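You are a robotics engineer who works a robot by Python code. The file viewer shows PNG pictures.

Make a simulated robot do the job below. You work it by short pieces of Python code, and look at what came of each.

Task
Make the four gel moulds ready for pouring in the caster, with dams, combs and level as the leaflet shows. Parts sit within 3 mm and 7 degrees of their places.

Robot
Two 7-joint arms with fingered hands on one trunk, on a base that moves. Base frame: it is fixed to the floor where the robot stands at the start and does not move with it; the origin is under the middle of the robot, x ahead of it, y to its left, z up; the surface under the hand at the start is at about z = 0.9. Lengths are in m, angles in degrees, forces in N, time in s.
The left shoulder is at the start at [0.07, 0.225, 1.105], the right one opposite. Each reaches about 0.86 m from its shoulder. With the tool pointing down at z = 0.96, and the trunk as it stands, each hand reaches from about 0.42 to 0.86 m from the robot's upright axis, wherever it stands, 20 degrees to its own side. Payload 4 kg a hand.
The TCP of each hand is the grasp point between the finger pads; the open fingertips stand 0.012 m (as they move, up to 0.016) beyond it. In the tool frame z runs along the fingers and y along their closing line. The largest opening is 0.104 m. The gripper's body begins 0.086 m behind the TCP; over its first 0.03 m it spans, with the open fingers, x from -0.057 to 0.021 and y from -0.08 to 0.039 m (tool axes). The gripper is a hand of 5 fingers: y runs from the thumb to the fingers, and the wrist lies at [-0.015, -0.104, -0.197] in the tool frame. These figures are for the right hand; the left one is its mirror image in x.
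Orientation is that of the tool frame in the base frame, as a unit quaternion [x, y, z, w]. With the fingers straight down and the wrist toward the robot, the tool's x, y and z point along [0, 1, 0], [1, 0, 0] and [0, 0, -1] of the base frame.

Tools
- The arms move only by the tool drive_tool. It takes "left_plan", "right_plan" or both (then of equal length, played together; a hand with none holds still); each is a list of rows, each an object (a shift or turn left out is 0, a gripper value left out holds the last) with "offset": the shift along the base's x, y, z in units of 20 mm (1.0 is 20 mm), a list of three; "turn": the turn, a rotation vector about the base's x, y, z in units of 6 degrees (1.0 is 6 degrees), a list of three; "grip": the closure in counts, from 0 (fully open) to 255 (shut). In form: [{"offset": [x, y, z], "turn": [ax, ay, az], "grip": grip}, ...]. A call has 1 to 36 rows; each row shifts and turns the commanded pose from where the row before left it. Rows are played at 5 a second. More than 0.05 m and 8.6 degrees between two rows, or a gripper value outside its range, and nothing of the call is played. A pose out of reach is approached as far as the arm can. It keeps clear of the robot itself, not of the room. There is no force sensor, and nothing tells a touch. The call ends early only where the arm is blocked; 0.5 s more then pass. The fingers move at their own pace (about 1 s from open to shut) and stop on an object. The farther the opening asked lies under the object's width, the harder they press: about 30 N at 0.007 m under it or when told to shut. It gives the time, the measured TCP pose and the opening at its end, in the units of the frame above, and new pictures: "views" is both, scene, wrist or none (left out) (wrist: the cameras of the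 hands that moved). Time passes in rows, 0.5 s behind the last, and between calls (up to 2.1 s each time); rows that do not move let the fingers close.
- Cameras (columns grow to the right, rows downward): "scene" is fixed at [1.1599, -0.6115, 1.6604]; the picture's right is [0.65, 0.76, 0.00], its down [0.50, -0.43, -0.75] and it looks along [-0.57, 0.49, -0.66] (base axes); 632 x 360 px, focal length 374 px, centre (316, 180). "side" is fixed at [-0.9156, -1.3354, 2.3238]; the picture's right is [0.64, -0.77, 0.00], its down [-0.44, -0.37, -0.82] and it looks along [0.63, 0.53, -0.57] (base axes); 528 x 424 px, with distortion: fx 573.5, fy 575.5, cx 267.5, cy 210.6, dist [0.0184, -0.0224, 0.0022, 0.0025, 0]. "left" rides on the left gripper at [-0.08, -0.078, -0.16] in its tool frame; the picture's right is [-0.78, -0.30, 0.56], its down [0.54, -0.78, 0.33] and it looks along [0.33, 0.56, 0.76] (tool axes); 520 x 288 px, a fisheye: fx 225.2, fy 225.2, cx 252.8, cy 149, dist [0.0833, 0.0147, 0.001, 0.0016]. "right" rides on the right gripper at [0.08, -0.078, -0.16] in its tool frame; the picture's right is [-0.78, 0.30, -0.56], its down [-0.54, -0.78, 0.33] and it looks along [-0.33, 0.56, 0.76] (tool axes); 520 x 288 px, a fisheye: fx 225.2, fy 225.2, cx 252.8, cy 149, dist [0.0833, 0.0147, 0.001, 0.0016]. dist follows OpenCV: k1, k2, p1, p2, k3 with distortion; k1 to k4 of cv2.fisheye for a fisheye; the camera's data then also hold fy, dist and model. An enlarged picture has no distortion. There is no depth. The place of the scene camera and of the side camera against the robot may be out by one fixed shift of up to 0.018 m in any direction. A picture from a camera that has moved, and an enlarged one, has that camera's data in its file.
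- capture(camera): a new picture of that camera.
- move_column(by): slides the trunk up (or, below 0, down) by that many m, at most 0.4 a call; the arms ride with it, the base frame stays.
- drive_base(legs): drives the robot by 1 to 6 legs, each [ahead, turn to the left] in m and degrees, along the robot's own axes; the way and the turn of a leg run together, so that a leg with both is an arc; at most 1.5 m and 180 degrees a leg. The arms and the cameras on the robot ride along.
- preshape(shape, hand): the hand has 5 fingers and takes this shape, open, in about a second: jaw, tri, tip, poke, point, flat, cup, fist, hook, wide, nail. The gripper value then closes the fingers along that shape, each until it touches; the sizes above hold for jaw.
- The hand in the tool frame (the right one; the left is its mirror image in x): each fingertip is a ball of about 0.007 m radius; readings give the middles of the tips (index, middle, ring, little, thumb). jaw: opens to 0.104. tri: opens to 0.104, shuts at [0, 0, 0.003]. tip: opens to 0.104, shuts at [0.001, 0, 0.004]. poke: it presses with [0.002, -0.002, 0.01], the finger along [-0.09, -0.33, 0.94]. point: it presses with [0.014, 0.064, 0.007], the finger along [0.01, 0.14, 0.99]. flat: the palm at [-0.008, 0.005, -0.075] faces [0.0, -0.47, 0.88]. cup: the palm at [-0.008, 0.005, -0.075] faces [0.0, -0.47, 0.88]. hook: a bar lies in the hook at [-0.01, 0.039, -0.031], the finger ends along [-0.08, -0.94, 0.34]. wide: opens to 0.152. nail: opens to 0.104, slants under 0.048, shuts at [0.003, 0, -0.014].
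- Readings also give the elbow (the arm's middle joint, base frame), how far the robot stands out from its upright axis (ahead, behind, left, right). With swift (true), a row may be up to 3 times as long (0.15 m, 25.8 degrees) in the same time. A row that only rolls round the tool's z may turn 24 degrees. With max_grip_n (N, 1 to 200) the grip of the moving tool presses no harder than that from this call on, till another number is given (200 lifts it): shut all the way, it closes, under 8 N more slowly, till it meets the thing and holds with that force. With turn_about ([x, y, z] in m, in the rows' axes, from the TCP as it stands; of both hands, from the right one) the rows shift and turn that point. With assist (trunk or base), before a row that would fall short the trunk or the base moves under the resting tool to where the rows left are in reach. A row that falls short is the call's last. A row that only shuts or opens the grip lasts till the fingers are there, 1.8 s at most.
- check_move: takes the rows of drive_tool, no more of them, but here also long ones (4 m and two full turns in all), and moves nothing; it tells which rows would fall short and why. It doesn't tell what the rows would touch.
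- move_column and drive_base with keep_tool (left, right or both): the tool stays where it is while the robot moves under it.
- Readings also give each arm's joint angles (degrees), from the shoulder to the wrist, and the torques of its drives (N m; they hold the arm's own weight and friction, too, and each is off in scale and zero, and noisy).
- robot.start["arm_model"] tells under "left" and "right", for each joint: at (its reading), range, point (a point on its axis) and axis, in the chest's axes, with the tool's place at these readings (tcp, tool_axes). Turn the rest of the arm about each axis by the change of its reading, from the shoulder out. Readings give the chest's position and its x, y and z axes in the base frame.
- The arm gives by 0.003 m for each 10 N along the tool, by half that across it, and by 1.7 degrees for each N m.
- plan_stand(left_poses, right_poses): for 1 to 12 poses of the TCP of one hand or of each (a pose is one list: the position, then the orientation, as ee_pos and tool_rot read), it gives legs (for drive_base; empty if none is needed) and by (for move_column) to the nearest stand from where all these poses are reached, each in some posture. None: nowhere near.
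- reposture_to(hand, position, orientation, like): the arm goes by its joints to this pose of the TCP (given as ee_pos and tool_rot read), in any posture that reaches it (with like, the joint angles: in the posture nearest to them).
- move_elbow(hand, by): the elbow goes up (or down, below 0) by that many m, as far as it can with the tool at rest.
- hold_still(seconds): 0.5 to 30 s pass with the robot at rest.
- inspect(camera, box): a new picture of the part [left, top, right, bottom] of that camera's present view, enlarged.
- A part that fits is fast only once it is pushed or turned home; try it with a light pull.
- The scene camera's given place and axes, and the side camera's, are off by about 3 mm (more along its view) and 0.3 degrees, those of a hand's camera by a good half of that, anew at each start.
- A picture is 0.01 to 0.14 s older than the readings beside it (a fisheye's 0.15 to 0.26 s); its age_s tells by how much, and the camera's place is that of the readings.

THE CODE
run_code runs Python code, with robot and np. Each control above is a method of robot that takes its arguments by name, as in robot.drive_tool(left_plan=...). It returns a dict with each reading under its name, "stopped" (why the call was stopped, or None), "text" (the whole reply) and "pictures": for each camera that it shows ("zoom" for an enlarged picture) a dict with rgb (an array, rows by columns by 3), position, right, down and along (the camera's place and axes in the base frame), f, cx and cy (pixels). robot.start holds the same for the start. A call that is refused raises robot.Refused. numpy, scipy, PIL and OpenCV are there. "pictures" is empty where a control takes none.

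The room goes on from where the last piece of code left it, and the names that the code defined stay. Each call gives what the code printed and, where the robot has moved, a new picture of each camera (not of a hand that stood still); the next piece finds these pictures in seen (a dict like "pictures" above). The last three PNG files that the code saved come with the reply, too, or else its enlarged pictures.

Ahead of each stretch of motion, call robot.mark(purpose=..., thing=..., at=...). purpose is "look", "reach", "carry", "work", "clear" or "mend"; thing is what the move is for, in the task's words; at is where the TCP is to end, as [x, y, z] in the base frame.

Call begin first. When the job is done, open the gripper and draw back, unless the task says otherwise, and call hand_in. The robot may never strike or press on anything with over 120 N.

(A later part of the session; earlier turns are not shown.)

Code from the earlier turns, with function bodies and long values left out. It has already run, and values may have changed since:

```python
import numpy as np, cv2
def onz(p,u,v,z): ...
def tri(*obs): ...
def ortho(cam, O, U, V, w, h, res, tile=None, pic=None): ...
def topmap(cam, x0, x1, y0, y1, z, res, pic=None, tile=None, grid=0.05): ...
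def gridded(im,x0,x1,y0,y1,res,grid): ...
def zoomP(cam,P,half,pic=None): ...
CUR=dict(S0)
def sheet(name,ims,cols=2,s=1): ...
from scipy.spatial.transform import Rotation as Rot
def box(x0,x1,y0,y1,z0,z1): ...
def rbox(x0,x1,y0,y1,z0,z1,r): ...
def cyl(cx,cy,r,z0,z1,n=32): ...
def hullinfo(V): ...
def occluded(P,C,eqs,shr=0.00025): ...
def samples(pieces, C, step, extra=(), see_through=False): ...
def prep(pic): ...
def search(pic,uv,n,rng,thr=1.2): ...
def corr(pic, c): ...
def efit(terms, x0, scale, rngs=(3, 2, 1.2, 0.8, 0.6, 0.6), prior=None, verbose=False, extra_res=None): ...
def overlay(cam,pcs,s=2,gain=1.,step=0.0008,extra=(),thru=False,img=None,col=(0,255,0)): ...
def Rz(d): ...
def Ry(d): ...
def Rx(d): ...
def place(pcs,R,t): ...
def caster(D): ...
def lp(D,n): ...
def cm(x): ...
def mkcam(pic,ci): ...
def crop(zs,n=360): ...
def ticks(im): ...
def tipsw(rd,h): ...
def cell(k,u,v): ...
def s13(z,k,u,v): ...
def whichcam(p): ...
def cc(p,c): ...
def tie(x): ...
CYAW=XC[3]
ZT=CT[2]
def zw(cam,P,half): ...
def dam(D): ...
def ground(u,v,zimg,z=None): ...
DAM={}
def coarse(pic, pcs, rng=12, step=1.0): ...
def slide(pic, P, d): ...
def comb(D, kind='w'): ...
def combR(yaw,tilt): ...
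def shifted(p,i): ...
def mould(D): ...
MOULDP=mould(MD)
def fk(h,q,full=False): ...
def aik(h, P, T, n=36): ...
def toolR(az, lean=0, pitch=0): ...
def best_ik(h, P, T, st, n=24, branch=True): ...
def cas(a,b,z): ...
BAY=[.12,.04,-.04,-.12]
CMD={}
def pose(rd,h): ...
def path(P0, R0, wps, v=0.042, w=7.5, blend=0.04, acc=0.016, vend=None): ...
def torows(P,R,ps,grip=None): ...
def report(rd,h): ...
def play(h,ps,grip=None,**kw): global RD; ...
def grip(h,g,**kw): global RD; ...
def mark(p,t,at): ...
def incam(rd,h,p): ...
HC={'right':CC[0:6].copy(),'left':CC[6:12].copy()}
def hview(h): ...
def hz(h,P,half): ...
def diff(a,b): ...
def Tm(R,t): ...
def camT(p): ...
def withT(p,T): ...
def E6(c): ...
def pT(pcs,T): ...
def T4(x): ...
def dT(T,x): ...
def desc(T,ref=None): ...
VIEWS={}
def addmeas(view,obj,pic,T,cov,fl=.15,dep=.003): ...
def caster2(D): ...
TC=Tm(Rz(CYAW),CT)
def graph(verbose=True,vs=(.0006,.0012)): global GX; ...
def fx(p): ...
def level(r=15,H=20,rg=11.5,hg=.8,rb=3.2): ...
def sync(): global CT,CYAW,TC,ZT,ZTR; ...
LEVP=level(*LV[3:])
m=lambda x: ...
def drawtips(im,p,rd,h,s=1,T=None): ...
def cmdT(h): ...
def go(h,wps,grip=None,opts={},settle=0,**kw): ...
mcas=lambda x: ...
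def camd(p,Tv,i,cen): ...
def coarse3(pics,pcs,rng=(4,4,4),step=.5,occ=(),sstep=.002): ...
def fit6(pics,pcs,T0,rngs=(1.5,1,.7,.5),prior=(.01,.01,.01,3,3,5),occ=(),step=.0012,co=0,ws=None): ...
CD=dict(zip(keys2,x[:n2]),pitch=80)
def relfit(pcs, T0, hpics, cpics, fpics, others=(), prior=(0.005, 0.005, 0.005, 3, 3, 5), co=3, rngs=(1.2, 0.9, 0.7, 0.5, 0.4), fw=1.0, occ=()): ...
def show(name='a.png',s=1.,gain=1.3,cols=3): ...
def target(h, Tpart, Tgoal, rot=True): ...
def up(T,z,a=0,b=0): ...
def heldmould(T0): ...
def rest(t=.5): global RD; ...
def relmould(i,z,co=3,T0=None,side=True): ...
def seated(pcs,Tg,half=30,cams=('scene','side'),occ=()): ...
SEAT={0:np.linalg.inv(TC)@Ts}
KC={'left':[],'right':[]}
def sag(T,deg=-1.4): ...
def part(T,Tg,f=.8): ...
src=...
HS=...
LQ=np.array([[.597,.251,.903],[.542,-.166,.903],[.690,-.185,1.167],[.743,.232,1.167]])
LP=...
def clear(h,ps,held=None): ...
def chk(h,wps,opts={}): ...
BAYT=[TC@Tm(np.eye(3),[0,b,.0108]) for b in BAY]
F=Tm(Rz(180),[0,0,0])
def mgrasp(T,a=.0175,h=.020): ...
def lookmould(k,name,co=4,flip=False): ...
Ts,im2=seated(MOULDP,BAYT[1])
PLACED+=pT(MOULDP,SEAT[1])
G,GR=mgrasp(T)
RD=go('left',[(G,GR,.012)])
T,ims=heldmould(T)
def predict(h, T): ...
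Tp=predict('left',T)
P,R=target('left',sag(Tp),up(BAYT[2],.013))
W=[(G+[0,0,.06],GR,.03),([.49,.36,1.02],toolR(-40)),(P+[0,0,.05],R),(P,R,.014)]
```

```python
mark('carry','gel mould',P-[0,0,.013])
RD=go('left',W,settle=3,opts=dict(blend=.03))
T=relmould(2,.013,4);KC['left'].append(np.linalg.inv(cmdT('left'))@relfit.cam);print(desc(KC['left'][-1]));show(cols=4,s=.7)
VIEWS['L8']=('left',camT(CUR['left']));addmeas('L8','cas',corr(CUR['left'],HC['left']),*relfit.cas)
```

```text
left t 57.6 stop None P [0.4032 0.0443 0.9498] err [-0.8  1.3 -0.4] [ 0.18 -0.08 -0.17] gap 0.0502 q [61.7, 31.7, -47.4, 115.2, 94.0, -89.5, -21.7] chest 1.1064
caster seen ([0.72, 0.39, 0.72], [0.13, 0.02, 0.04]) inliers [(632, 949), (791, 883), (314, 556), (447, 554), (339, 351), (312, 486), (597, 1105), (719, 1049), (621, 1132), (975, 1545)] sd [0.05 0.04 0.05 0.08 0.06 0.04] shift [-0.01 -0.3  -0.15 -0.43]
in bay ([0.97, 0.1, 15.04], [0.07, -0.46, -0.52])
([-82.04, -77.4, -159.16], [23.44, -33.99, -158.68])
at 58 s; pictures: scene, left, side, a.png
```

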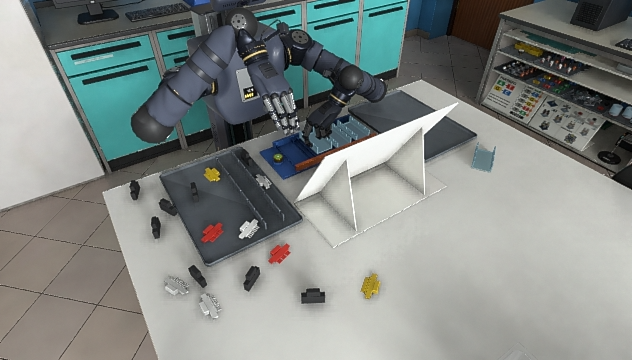

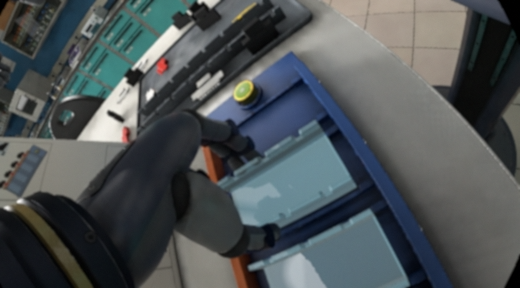

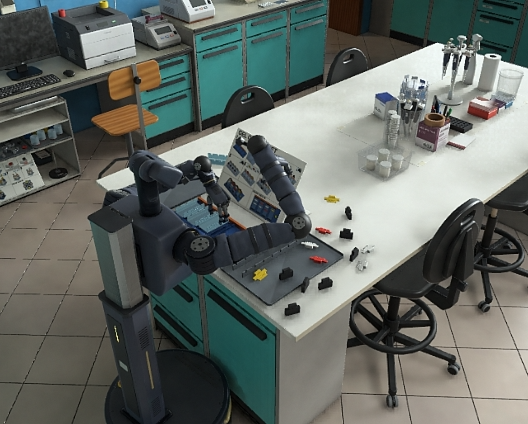

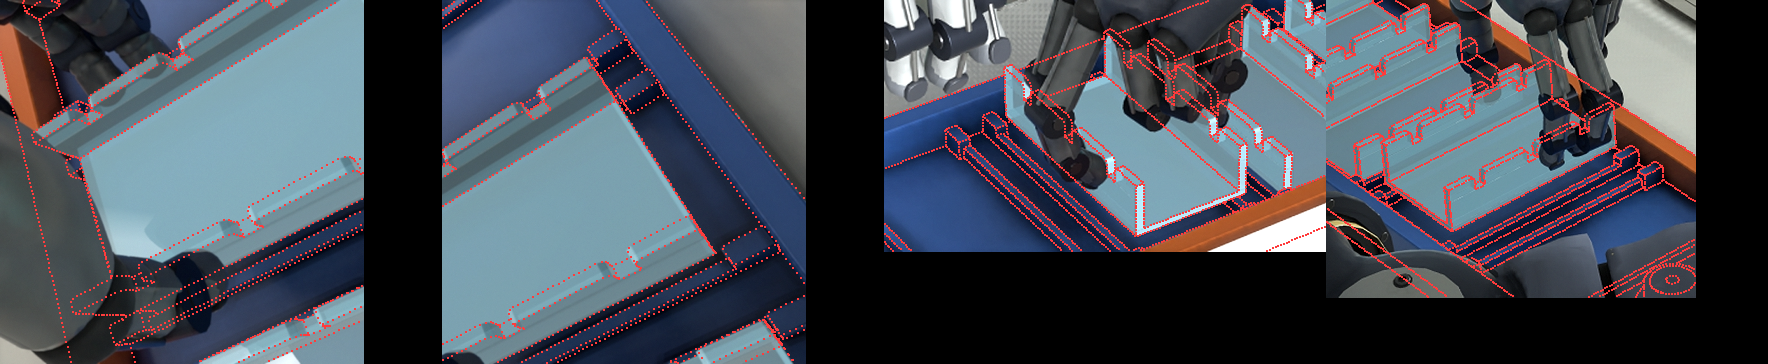

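```python
def lower_mould(i,T):
    B=BAYT[i]
    P1,R=target('left',T,up(B,.0108));P2,R=target('left',T,up(B,.0063))
    go('left',[(P1,R,.003),(P2,R,.003)],settle=3,opts=dict(blend=0))
    T=relmould(i,.0063,3);D=np.linalg.inv(B)@T;e=Rot.from_matrix(D[:3,:3]).as_euler('xyz',degrees=True)
    if D[2,3]>.0083 or abs(D[1,3])>.0012 or np.abs(e).max()>.9: print('not lowering further');return T
    Tg=part(T,B,.8);P1,R=target('left',T,up(Tg,.0057));P2,R=target('left',T,up(Tg,-.0002))
    go('left',[(P1,R,.002),(P2,R,.0025)],settle=3,opts=dict(blend=0))
    return relmould(i,0,4)
T=lower_mould(2,T)
```

```text
left t 58.9 stop None P [0.4019 0.0455 0.9411] err [-1.4  2.3 -0.2] [-0.    0.05 -0.11] gap 0.0503 q [60.5, 32.2, -47.7, 115.2, 93.5, -88.9, -21.9] chest 1.1064
caster seen ([0.36, 0.64, -0.11], [0.15, -0.04, 0.01]) inliers [(616, 939), (796, 898), (339, 630), (499, 600), (385, 410), (335, 533), (518, 1038), (712, 1076), (569, 1115), (1001, 1579)] sd [0.05 0.04 0.05 0.08 0.06 0.04] shift [-0.05 -0.33 -0.16 -0.42]
in bay ([-0.15, 0.8, 6.08], [-0.22, 0.3, 0.16])
left t 60.4 stop None P [0.402  0.0437 0.9345] err [-1.2  1.2 -0.6] [-0.04  0.3  -0.21] gap 0.0503 q [59.8, 32.1, -48.1, 115.3, 92.8, -88.4, -22.3] chest 1.1064
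caster seen ([0.31, 0.81, 0.77], [0.13, 0.02, 0.04]) inliers [(649, 918), (867, 895), (335, 627), (477, 586), (376, 400), (311, 520), (453, 849), (692, 1167), (646, 926), (982, 1603)] sd [0.05 0.04 0.06 0.08 0.07 0.04] shift [-0.02 -0.33 -0.14 -0.48]
in bay ([-0.29, -0.63, -0.18], [-0.07, -0.03, 0.02])
at 60 s; pictures: scene, left, side
```

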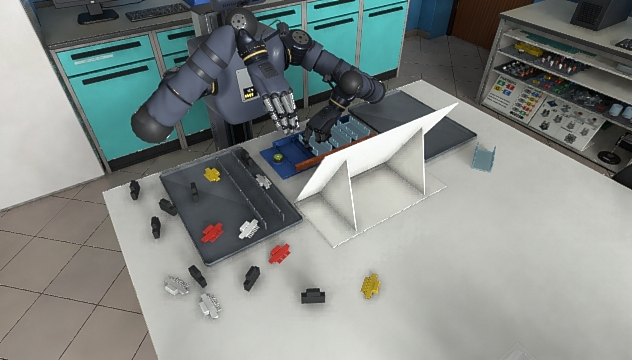

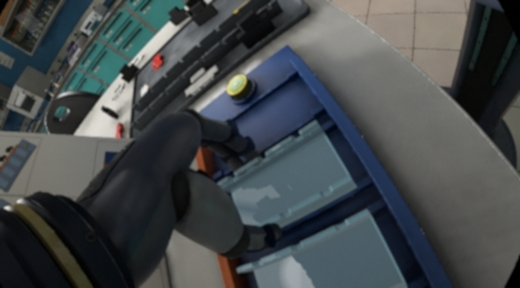

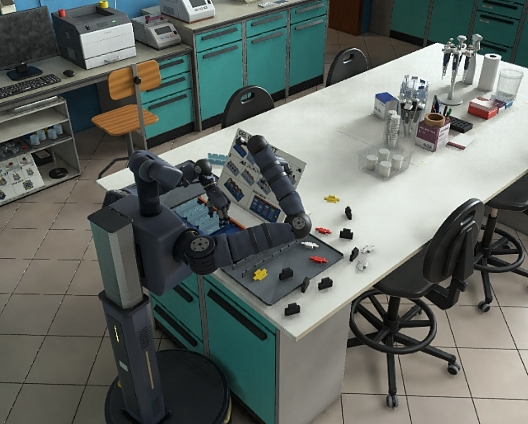

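```python
print(np.round(np.array(RD['left_fingertips'])*1000,1).tolist())
graph(False);sync();BAYT=[TC@Tm(np.eye(3),[0,b,.0108]) for b in BAY]
P,R=CMD['left'];G,GR=mgrasp(GX['obj']['M4']@F)
W=[(P+[0,0,.06],R,.03),([.50,.33,1.02],toolR(-35)),([.70,.44,1.0],toolR(15)),(G+[0,0,.06],GR),(G+[0,0,.028],GR,.02)]
r=chk('left',W+[(G,GR)],dict(blend=.05))
if 'every row' in r['text']:
    mark('clear','gel mould',P+[0,0,.05]);grip('left',92);mark('reach','gel mould',G)
    RD=go('left',W,grip={5:72},settle=3,opts=dict(blend=.05))
    T,ims=lookmould('M4','L9',6,True)
    Ts,im2=seated(MOULDP,BAYT[2]);sheet('b.png',ims+im2,4,.7)
    SEAT[2]=np.linalg.inv(TC)@Ts;PLACED+=pT(MOULDP,SEAT[2])
```

```text
[[-7.6, 30.6, 3.5], [8.9, 31.8, 4.2], [26.2, -3.9, -65.9], [37.7, -6.1, -70.5], [-0.4, -35.9, 2.7]]
caster ([389.56, 87.8, 902.12], [0.0, 0.0, -7.23]) [0.46 0.41 1.15]
leaflet clearance (0.074, 19, 9)
23 rows: every row is in reach
left t 61.7 stop None P [0.4019 0.0424 0.9349] err [-1.3 -0.1 -0.2] [ 0.29 -0.07  0.01] gap 0.0667 q [60.0, 32.1, -48.3, 115.4, 92.4, -88.5, -22.1] chest 1.1064
[[-8.8, 40.3, 4.1], [9.5, 39.6, 3.5], [24.9, -7.0, -60.1], [35.1, -8.2, -63.0], [-0.2, -41.3, 2.9]]
left t 67.0 stop None P [0.7781 0.4379 0.952 ] err [-1.5  0.2 -1.8] [-0.03  0.16 -0.07] gap 0.0741 q [85.7, 24.9, -45.6, 23.0, 37.5, -66.3, 18.3] chest 1.1096
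M4 ([787.12, 421.98, 902.07], [0.06, -0.06, 114.68]) ([0.09, -1.27, -0.05], [0.06, -0.06, -0.14]) [(496, 611, 0.07), (585, 709, 0.05)]
seated ([-0.39, -0.59, -0.07], [0.21, 0.05, -0.03]) [(695, 857), (973, 1154), (850, 935), (1113, 1609)]
at 67 s; pictures: scene, left, side, b.png
```

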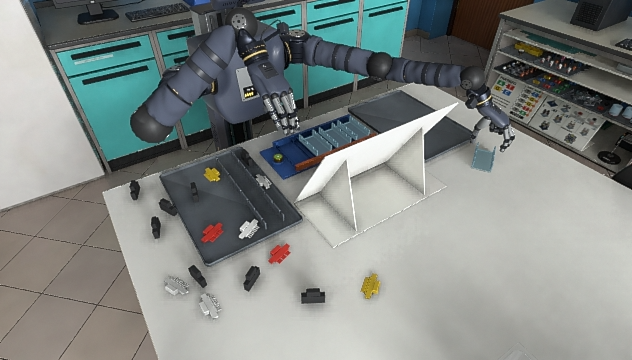

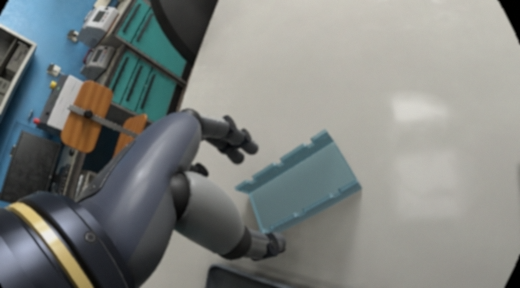

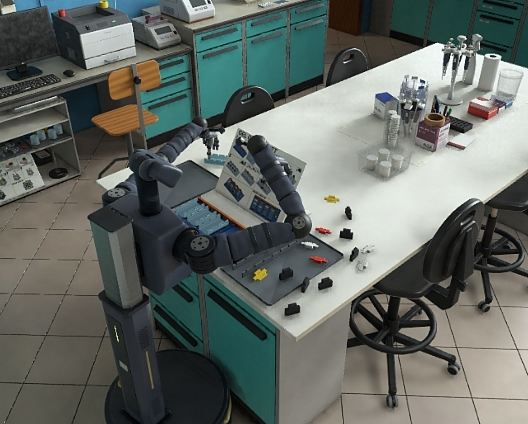

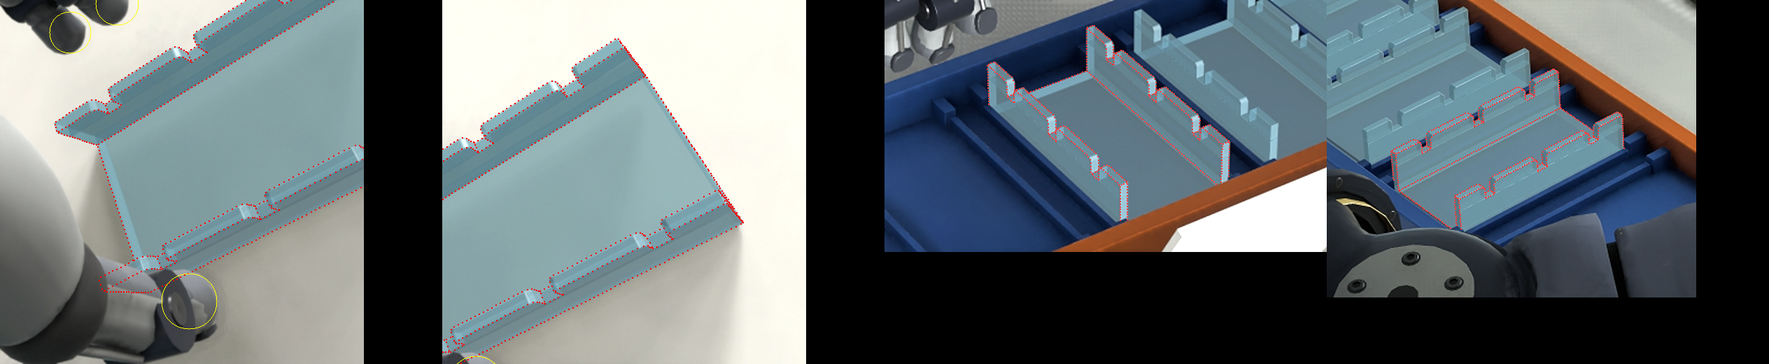

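```python
G,GR=mgrasp(T,a=.0185,h=.0205);G[2]=ZT+.0245;G[:2]+=[.001,-.0003]
RD=go('left',[(G,GR,.012)]);grip('left',255,max_grip_n=15)
T,ims=heldmould(T);sheet('b.png',ims,2,.6)
Tp=predict('left',T);print(desc(Tp,T))
P,R=target('left',sag(Tp),up(BAYT[3],.013))
W=[(G+[0,0,.055],GR,.03),([.69,.44,1.0],toolR(15)),([.49,.32,1.02],toolR(-40)),(P+[0,0,.05],R),(P,R,.014)]
clear('left',path(*CMD['left'],W,blend=.04),held=np.array([[-.07,0,.01,.04],[.03,0,.01,.04]]));r=chk('left',W,dict(blend=.04))
```

```text
left t 68.0 stop None P [0.7806 0.4395 0.9268] err [-0.7  0.6  0.2] [-0.03  0.16 -0.03] gap 0.0741 q [83.9, 24.0, -45.2, 20.5, 37.3, -62.9, 17.7] chest 1.1096
left t 69.3 stop None P [0.7805 0.4398 0.927 ] err [-0.8  0.9  0.4] [-0.03  0.16  0.07] gap 0.0542 q [84.0, 24.0, -45.2, 20.5, 37.3, -62.9, 17.7] chest 1.1096
[[-9.3, 32.7, 3.4], [9.5, 32.5, 3.7], [25.4, -7.4, -55.2], [37.5, -7.5, -62.6], [0.5, -37.2, 2.5]]
([784.61, 420.61, 902.73], [0.18, -0.25, 114.26]) ([-0.19, 2.85, 0.66], [0.12, -0.2, -0.42]) [(490, 653, 0.06), (565, 644, 0.06)]
([-4.02, -1.26, 0.17], [0.1, 0.12, -0.39])
leaflet clearance (0.049, 6, 10)
leaflet clearance (0.076, 1, 9)
25 rows: every row is in reach
at 69 s; pictures: scene, left, side, b.png
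```

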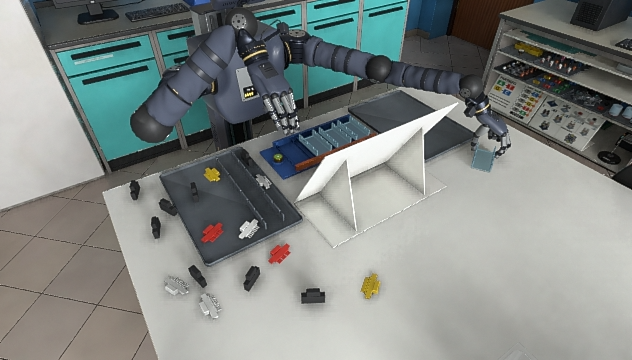

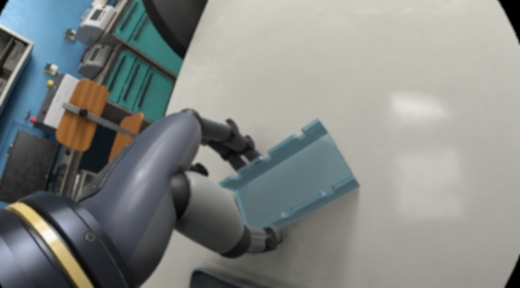

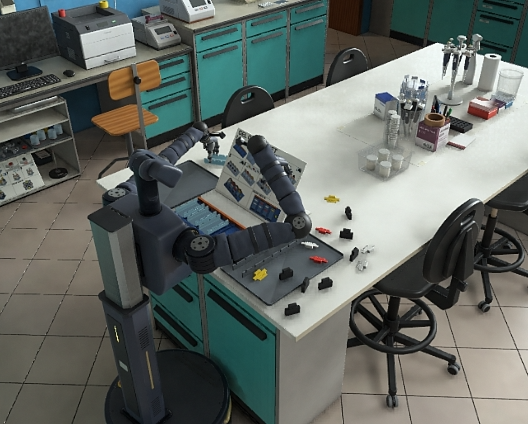

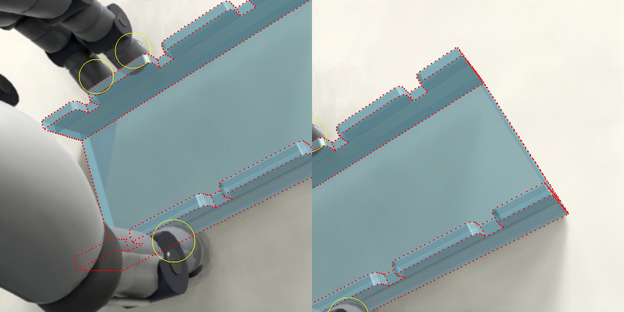

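```python
mark('carry','gel mould',P-[0,0,.013])
RD=go('left',W,settle=3,opts=dict(blend=.04))
T=relmould(3,.013,4,side=False);KC['left'].append(np.linalg.inv(cmdT('left'))@relfit.cam);print(desc(KC['left'][-1]));show(cols=3,s=.8)
VIEWS['L10']=('left',camT(CUR['left']));addmeas('L10','cas',corr(CUR['left'],HC['left']),*relfit.cas)
```

```text
left t 75.1 stop None P [ 0.3935 -0.0381  0.9492] err [-2.6 -1.1 -0.3] [0.19 0.05 0.11] gap 0.0506 q [64.4, 19.8, -53.9, 112.0, 85.8, -86.8, -12.8] chest 1.1095
caster seen ([-0.16, 0.35, 1.56], [0.23, -0.18, 0.02]) inliers [(632, 904), (783, 906), (282, 561), (464, 580), (174, 207), (124, 191), (585, 1085), (695, 1016)] sd [0.06 0.05 0.09 0.1  0.07 0.05] shift [ 0.02 -0.39]
in bay ([-0.64, -2.5, 13.55], [0.01, 0.5, -0.38])
([-82.61, -75.06, -158.88], [23.55, -33.67, -159.06])
at 75 s; pictures: scene, left, side, a.png
```

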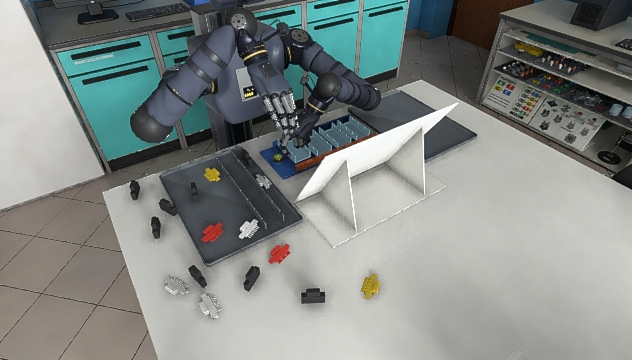

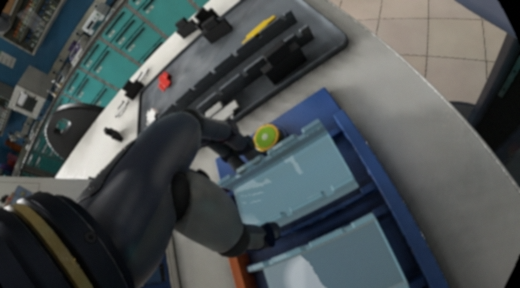

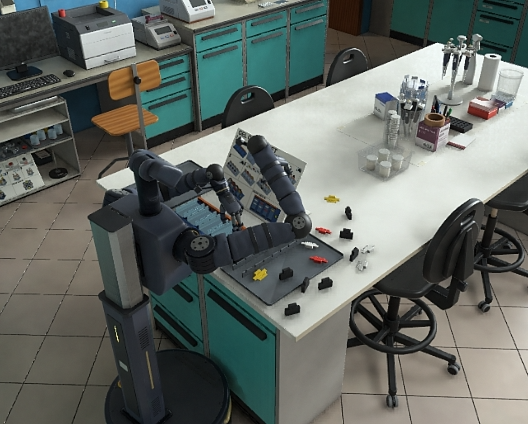

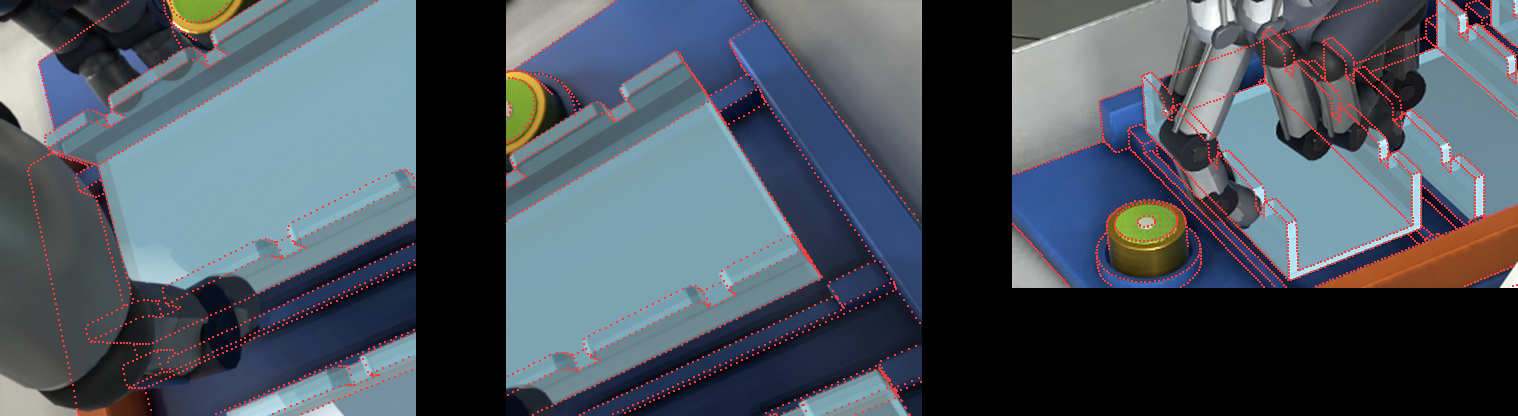

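```python
_rm=relmould
relmould=lambda i,z,co=3:_rm(i,z,co,side=False)
T=lower_mould(3,T);show(cols=3,s=.8)
```

```text
left t 76.4 stop None P [ 0.3944 -0.0343  0.9424] err [-2.5  0.1 -0.1] [ 0.01  0.1  -0.38] gap 0.0501 q [63.4, 20.7, -54.0, 112.6, 85.2, -86.0, -13.8] chest 1.1095
caster seen ([-0.92, 0.26, 0.37], [0.15, -0.03, -0.01]) inliers [(624, 942), (656, 768), (282, 565), (492, 595), (206, 217), (116, 203), (522, 1073), (670, 1044)] sd [0.06 0.05 0.08 0.1  0.07 0.05] shift [-0.07 -0.46]
in bay ([1.21, 0.52, 5.45], [-0.5, -3.86, 0.43])
not lowering further
at 76 s; pictures: scene, left, side, a.png
```

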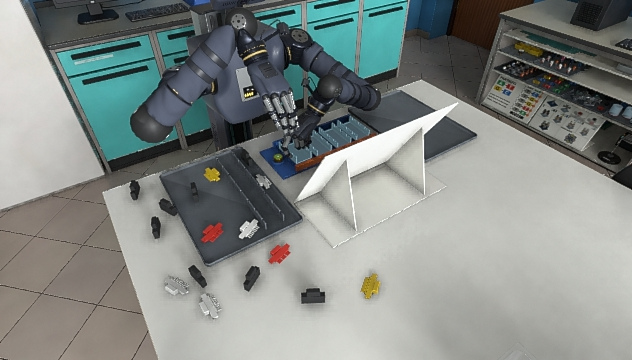

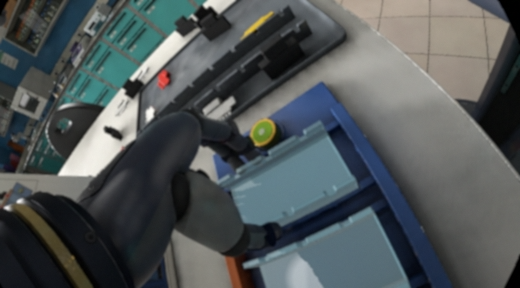

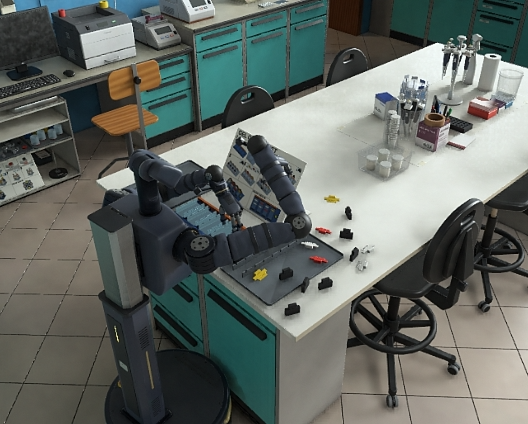

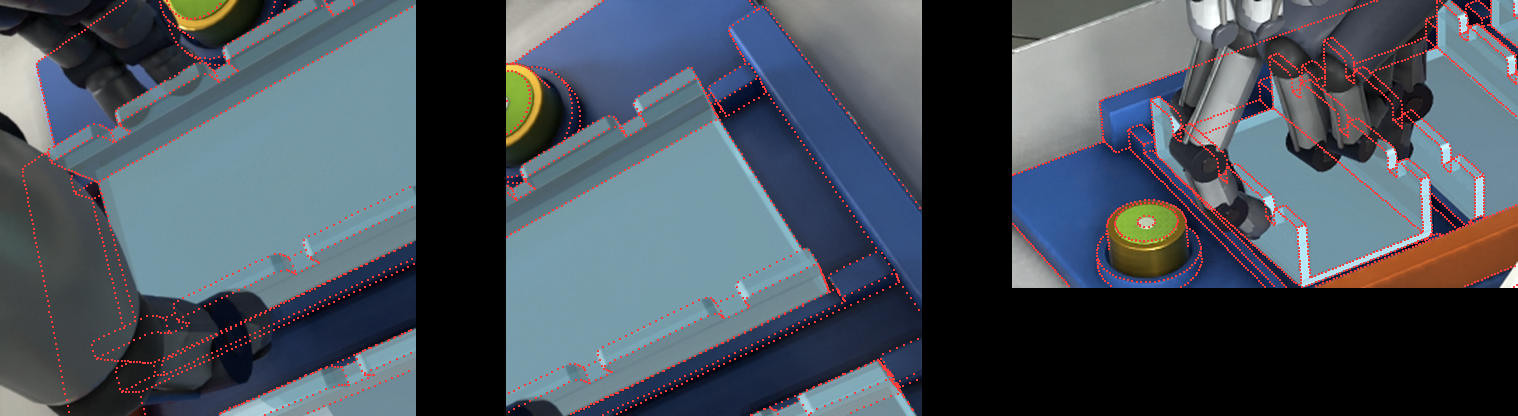

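```python
B=BAYT[3];mark('mend','gel mould',CMD['left'][0]-[0,0,.006])
T1=B@Tm(Ry(-3.86),[-.0002,0,.0056]);T2=B@Tm(Ry(-1.9),[-.0002,0,.0037])
P1,R1=target('left',T,T1);P2,R2=target('left',T,T2)
RD=go('left',[(P1,R1,.001),(P2,R2,.003)],settle=3,opts=dict(blend=0))
T=_rm(3,.004,3,T0=T2,side=False)
```

```text
left t 78.5 stop None P [ 0.3952 -0.0345  0.9389] err [-1.   0.7 -1. ] [ 0.15 -0.34  0.23] gap 0.0497 q [63.6, 20.1, -54.5, 111.2, 85.9, -86.8, -13.7] chest 1.1095
caster seen ([-0.65, 0.07, 1.25], [0.13, -0.15, 0.14]) inliers [(630, 925), (668, 764), (285, 575), (459, 591), (200, 225), (132, 201), (473, 936), (634, 1074)] sd [0.06 0.05 0.09 0.1  0.08 0.05] shift [-0.07 -0.48]
in bay ([-0.09, 0.01, 3.13], [0.1, 0.05, 0.4])
at 79 s; pictures: scene, left, side
```

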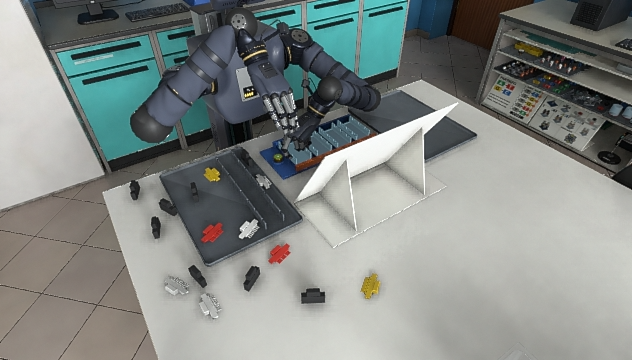

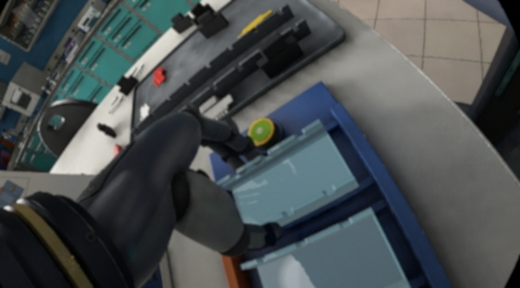

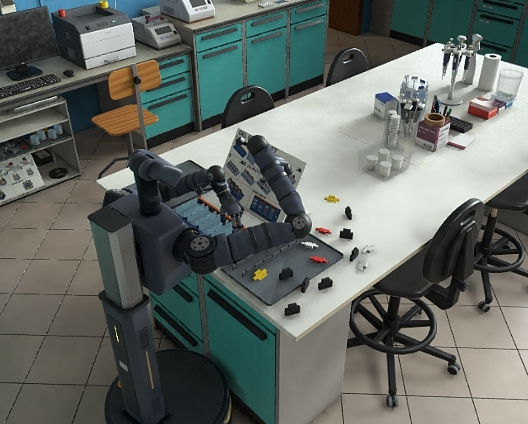

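```python
mark('carry','gel mould',CMD['left'][0]-[0,0,.003])
P1,R1=target('left',T,up(part(T,B,.6),-.0003))
RD=go('left',[(P1,R1,.002)],settle=3)
T=_rm(3,.0,3,side=False);print(np.round(np.array(RD['left_fingertips'])*1000,1).tolist())
```

```text
left t 79.6 stop None P [ 0.3949 -0.0341  0.936 ] err [-1.3  1.2 -0.5] [ 0.32 -0.21 -0.1 ] gap 0.0497 q [63.3, 20.1, -54.6, 110.9, 85.9, -86.7, -14.5] chest 1.1095
caster seen ([-0.01, 0.38, -0.74], [0.08, 0.07, 0.09]) inliers [(591, 840), (571, 666), (288, 572), (473, 570), (210, 225), (110, 196), (376, 834), (594, 1106)] sd [0.06 0.05 0.09 0.1  0.09 0.05] shift [-0.06 -0.49]
in bay ([0.43, 0.19, 0.43], [0.15, -0.07, -0.03])
[[-8.9, 32.1, 3.9], [9.1, 31.8, 3.9], [25.2, -5.5, -66.9], [37.4, -5.7, -69.5], [-0.2, -35.2, 3.4]]
at 80 s; pictures: scene, side
```

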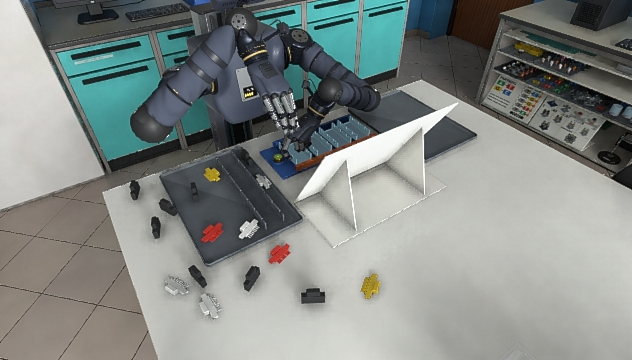

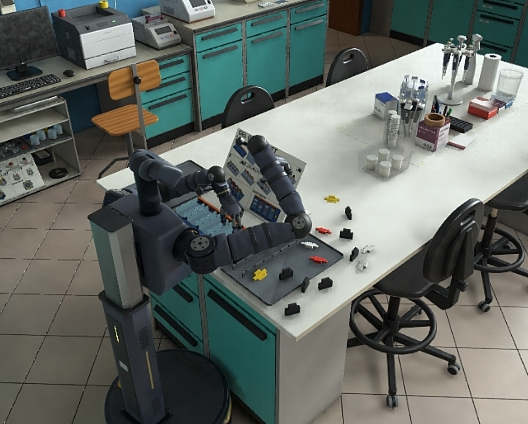

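```python
camL=relfit.cam.copy()
pw=[withT(hz('left',P_,hf),camL) for P_,hf in(([.415,-.18,.915],36),([.30,-.18,.92],40))]
sw=zw('scene',[.415,-.19,.915],24);sy=zw('scene',[.29,-.26,.915],26)
sheet('a.png',[p['rgb']*1.5 for p in pw+[sw,sy]],2,1.3)
for k in DAM: DAM[k]=np.r_[GX['obj']['d'+k][:3,3],desc(GX['obj']['d'+k])[1][2]]
print(DAM)
def camclear(h,q):
    P,T,ps,ax=fk(h,q,True);c=P+T@np.array([.08 if h=='right' else -.08,-.078,-.16]);a,b=ps[3],ps[5];t=np.clip((c-a)@(b-a)/((b-a)@(b-a)),0,1);return np.linalg.norm(c-a-t*(b-a))
print(camclear('left',[39.9,80.1,-22.8,82.7,118.5,-107.4,-86.3]),camclear('left',[35.1,81.2,-23.6,83.4,119.1,-102.9,-89.4]))
for hd in(15,20,25,30):
  for cz in(1.36,1.42):
    st=(0,0,hd,cz);o=[]
    for k,x in DAM.items():
        a=[(best_ik('right',x[:3]+[0,0,.038],toolR(x[3]+f),st,18)[0]) for f in(0,180)];o.append('%s %d/%d'%(k,*a))
    for i in(0,3):
        for s in(1,-1): o.append('%d'%min(best_ik('right',cas(s*.0615,BAY[i],z),toolR(CYAW),st,18)[0] for z in(.048,.1)))
    print(hd,cz,' '.join(o))
```

```text
{'A': array([  0.2987,  -0.1683,   0.9066, -92.98  ]), 'B': array([   0.3382,   -0.367 ,    0.9066, -111.37  ]), 'C': array([   0.2122,   -0.493 ,    0.9021, -120.66  ]), 'D': array([  0.3413,  -0.452 ,   0.9021, -72.87  ]), 'E': array([   0.3901,   -0.5046,    0.9021, -116.11  ]), 'F': array([  0.5971,  -0.4936,   0.9021, -84.36  ]), 'G': array([   0.6836,   -0.4008,    0.9021, -153.71  ]), 'H': array([  0.8133,  -0.3255,   0.9021, -38.19  ])}
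0.012104592025514404 0.021035601247971162
15 1.36 A 13/11 B 4/26 C 17/17 D 16/20 E 21/26 F 37/-99 G -99/54 H -99/-99 20 9 13 2
15 1.42 A 19/21 B 5/29 C 17/21 D 26/24 E 24/30 F 43/-99 G -99/42 H -99/-99 21 12 20 11
20 1.36 A 10/9 B 6/22 C 17/15 D 16/18 E 24/25 F 37/-99 G -99/57 H 29/-99 24 12 9 0
20 1.42 A 20/19 B 6/26 C 19/20 D 25/23 E 25/29 F 46/-99 G -99/46 H -99/-99 24 12 17 8
25 1.36 A 8/9 B 9/20 C 18/14 D 16/20 E 29/23 F 47/-99 G -99/60 H 38/-99 23 14 6 -2
25 1.42 A 18/18 B 11/24 C 20/18 D 21/20 E 27/27 F 46/-99 G -99/48 H 16/-99 28 15 14 6
30 1.36 A 5/8 B 13/19 C 19/12 D 16/16 E 30/21 F 38/-99 G -99/54 H 44/-99 21 14 3 -4
30 1.42 A 15/18 B 11/22 C 22/17 D 20/16 E 29/26 F 47/-99 G -99/50 H 28/-99 26 18 11 4
at 80 s; pictures: a.png
```

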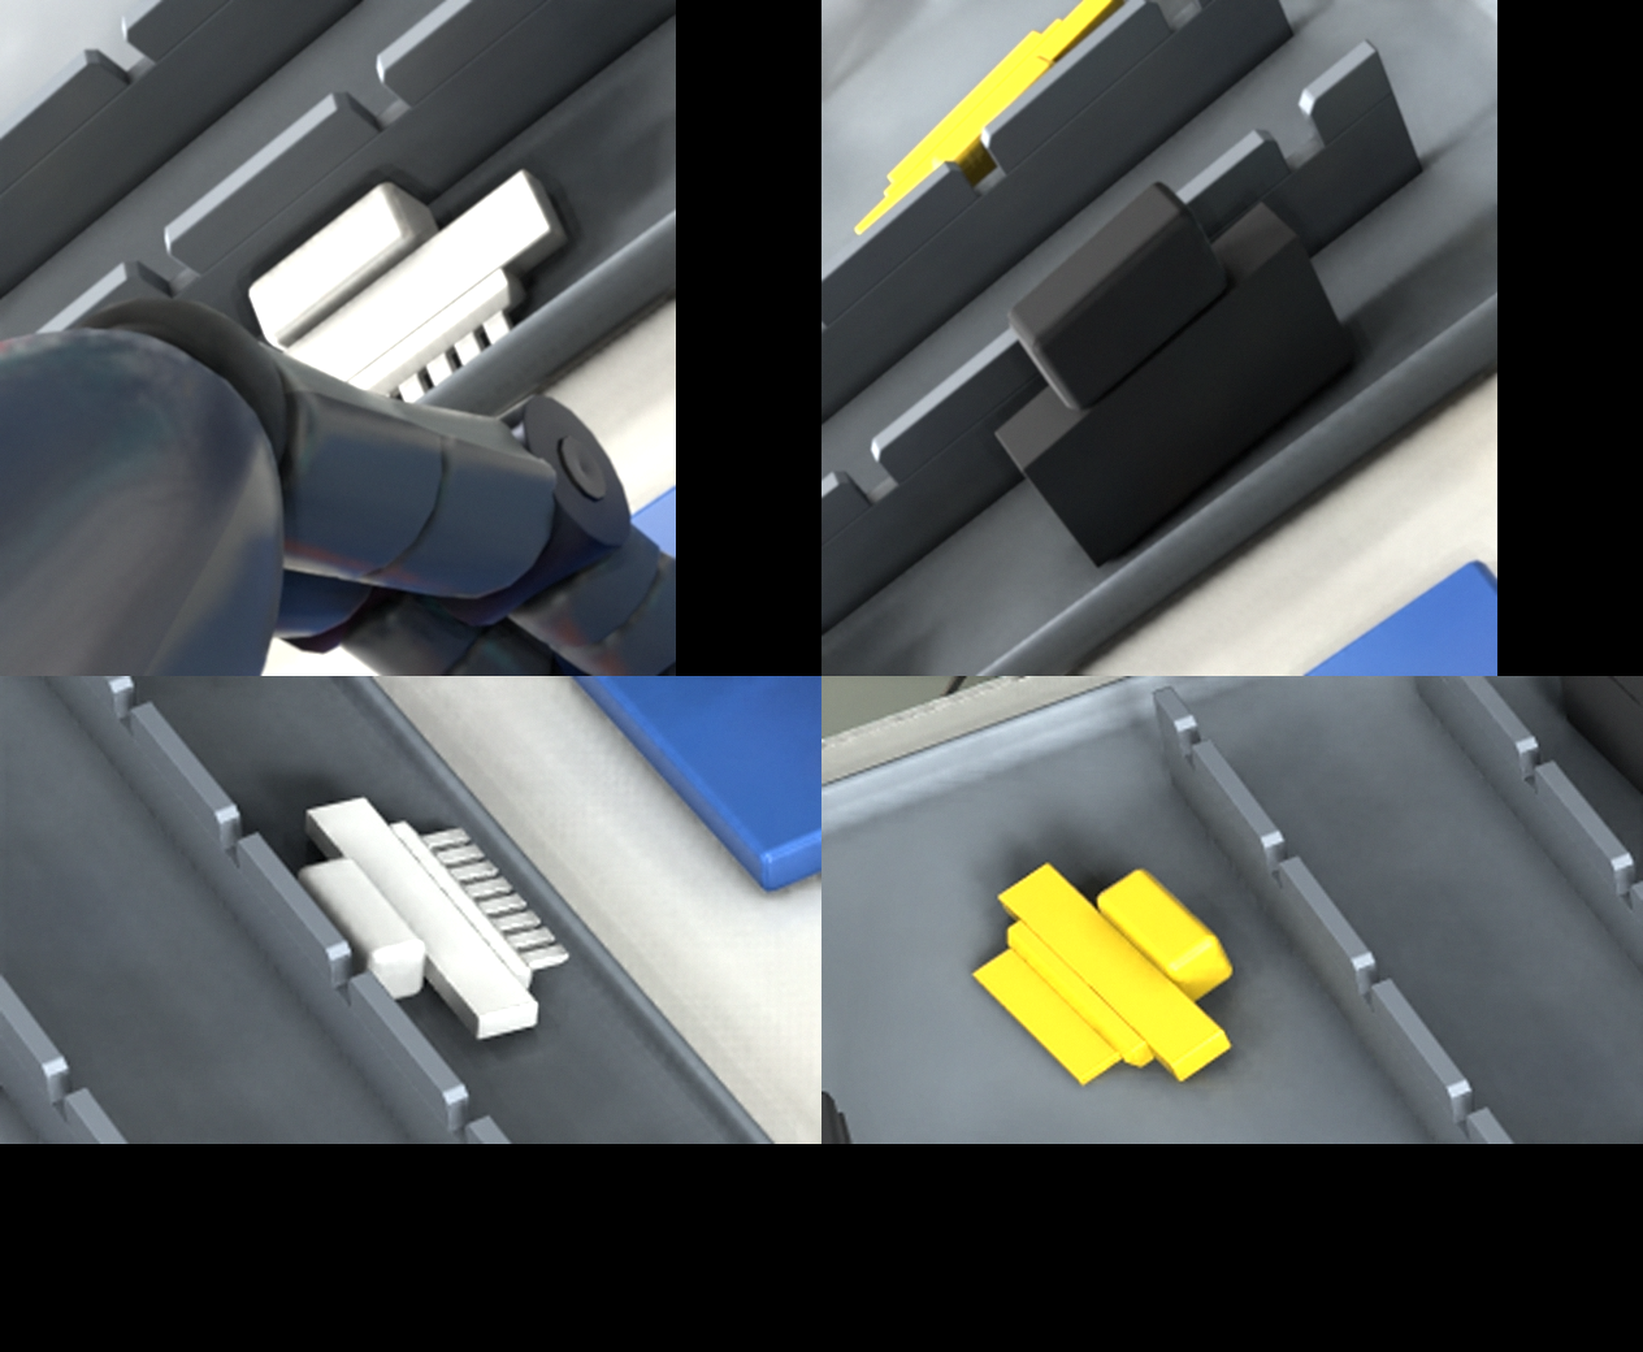

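```python
P,R=CMD['left'];PK=np.array([.47,.34,1.04]);mark('clear','gel mould',PK)
grip('left',96)
RD=go('left',[(P+[0,0,.06],R,.03),(PK,toolR(-90))],opts=dict(blend=.04))
G=DAM['H'][:3]+[0,0,.038];mark('reach','dam',G)
r=robot.move_column(by=.19);print(r['stopped'],r['chest position'],r['right_ee_pos'],r['left_ee_pos'])
r=robot.drive_base(legs=[[0,15]]);print(r['text'])
RD=robot.preshape(shape='tri',hand='right');print(RD['right_fingertips'],RD['right_ee_pos'],RD['right_tool_rot'],RD['robot x, y, heading'])
```

```text
left t 80.9 stop None P [ 0.3949 -0.0341  0.9362] err [-1.3  1.2 -0.3] [ 0.32 -0.21 -0.1 ] gap 0.0664 q [63.3, 20.1, -54.6, 110.9, 85.9, -86.7, -14.5] chest 1.1095
[[-8.9, 38.9, 3.9], [8.8, 39.0, 4.2], [25.6, -6.8, -59.2], [36.9, -7.9, -64.2], [-0.1, -40.5, 3.2]]
left t 83.9 stop None P [0.4678 0.3414 1.0398] err [-2.2  1.4 -0.2] [ 0.23  0.   -0.  ] gap 0.0664 q [70.2, 61.9, -37.3, 88.7, 114.4, -106.8, -54.9] chest 1.1073
None [0.0015, 0.0002, 1.2979] [0.5034, -0.1667, 1.3561] [0.4685, 0.3402, 1.2298]
time_s: 88.5
left_ee_pos: [0.3654, 0.4499, 1.2285]
left_tool_rot: [0.991, 0.131, 0.001, -0.003]
left_finger_gap: 0.0664
left_shape: tri
left_fingertips: [[-0.0089, 0.0389, 0.0039], [0.0088, 0.039, 0.0042], [0.0248, -0.0069, -0.0539], [0.0357, -0.0087, -0.0622], [-0.0001, -0.0405, 0.0032]]
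left_joint angles: [70.3, 61.7, -37.4, 88.8, 114.2, -106.8, -54.8]
left_joint torques: [12.99, 3.53, 5.4, -1.14, 0.43, 0.33, 0.09]
left_elbow: [0.0934, 0.5524, 1.2573]
right_ee_pos: [0.531, -0.0311, 1.3563]
right_tool_rot: [0.61, 0.792, 0.0, 0.0]
right_finger_gap: 0.1039
right_shape: jaw
right_fingertips: [[0.006, 0.0575, 0.0032], [-0.0114, 0.0586, 0.0042], [-0.028, 0.0588, -0.0002], [-0.0426, 0.0574, -0.0194], [0.0002, -0.0583, 0.0018]]
right_joint angles: [101.1, 38.2, -54.5, 105.6, 74.3, -112.7, 58.0]
right_joint torques: [8.87, -0.81, 6.92, -0.18, -0.29, 0.51, -0.27]
right_elbow: [0.4326, -0.3149, 1.3575]
trunk travel left (down, up): [-0.792, 0.148]
robot x, y, heading: [0.0018, -0.0012, 15.0]
stands out: [0.58, 0.27, 0.581, 0.496]
chest position: [0.0024, -0.0006, 1.2966]
chest axes: [[0.9659, 0.259, -0.0006], [-0.259, 0.9659, 0.001], [0.0008, -0.0008, 1.0]]
[[0.0078, 0.0583, 0.003], [-0.009, 0.059, 0.0039], [-0.0253, -0.0067, -0.0513], [-0.0356, -0.0088, -0.0562], [0.0002, -0.0583, 0.0018]] [0.5289, -0.0318, 1.3567] [0.61, 0.792, 0.0, 0.0] [0.0018, -0.0012, 15.0]
at 89 s; pictures: scene, right, left, side
```

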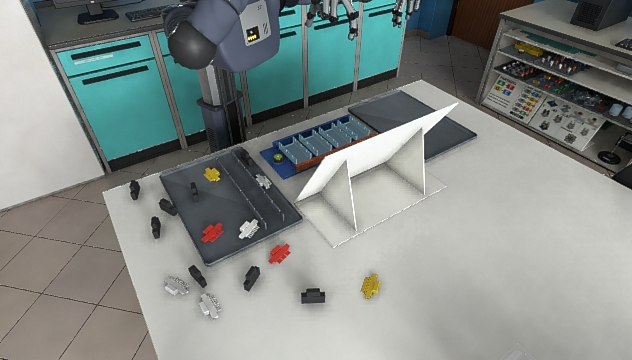

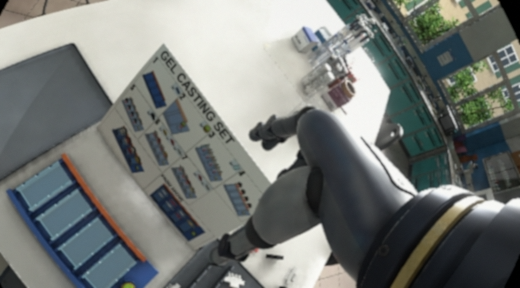

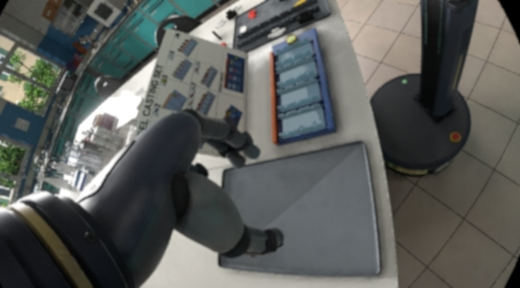

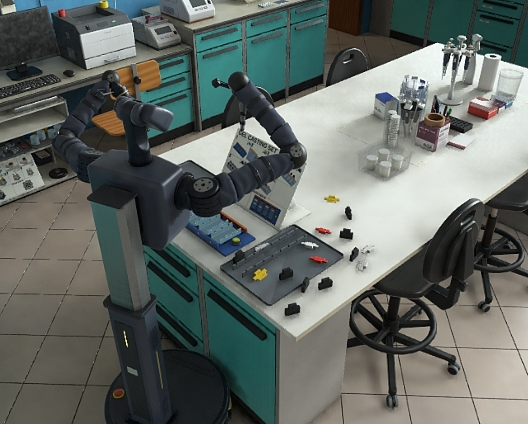

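```python
Ts,im2=seated(MOULDP,BAYT[3]);SEAT[3]=np.linalg.inv(TC)@Ts;PLACED+=pT(MOULDP,SEAT[3])
Tl,im3=seated(LEVP,TC@Tm(np.eye(3),[0,CD['rb']/1000,.0108]),20)
CMD['right']=(np.array([.5302,-.0313,1.3565]),toolR(14.8))
CMD['left']=(np.array([.3654,.4499,1.2285]),toolR(-75))
ST=[.001,-.0005,15,1.297]
def armclear(h,ps,stride=2):
    w=9
    for P,R in ps[::stride]+[ps[-1]]:
        Rb=Rz(ST[2]);c=np.array([ST[0],ST[1],ST[3]]);r=[a for a in aik(h,Rb.T@(P-c),Rb.T@R,12) if a[0]>0 and a[1][5]<0]
        if not r: continue
        r.sort(key=lambda a:-a[0])
        for a in r[:3]:
            Q=np.array([Rb@(a[2]+(a[3]-a[2])*t)+c for t in np.linspace(0,1,8)]);w=min(w,np.linalg.norm(Q[:,None]-LP[None],axis=2).min()-.052)
    print('forearm clearance',round(w,3))
def dgrasp(T,flip=False):
    T=T@F if flip else T;yaw=np.degrees(np.arctan2(T[1,0],T[0,0]));return (T@[.001,0,.038,1])[:3],toolR(yaw)
G,GR=dgrasp(GX['obj']['dH'])
W=[([.56,-.36,1.24],toolR(-20)),([.76,-.41,1.04],toolR(-38)),(G+[0,-.01,.06],GR),(G+[0,0,.025],GR,.02)]
r=chk('right',W+[(G,GR)],dict(blend=.06));armclear('right',path(*CMD['right'],W,blend=.06))
```

```text
seated ([0.22, 0.21, -0.07], [0.18, 0.05, -0.03]) [(696, 855), (930, 1186), (875, 942), (934, 1375)]
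seated ([-0.75, 0.59, -0.7], [1.28, -0.1, 0.05]) [(127, 140), (557, 669), (88, 103), (606, 802)]
leaflet clearance (0.052, 20, 8)
22 rows: every row is in reach
forearm clearance 0.032
at 89 s; pictures: scene, side, 449_zoom.png, 450_zoom.png, 451_zoom.png
```

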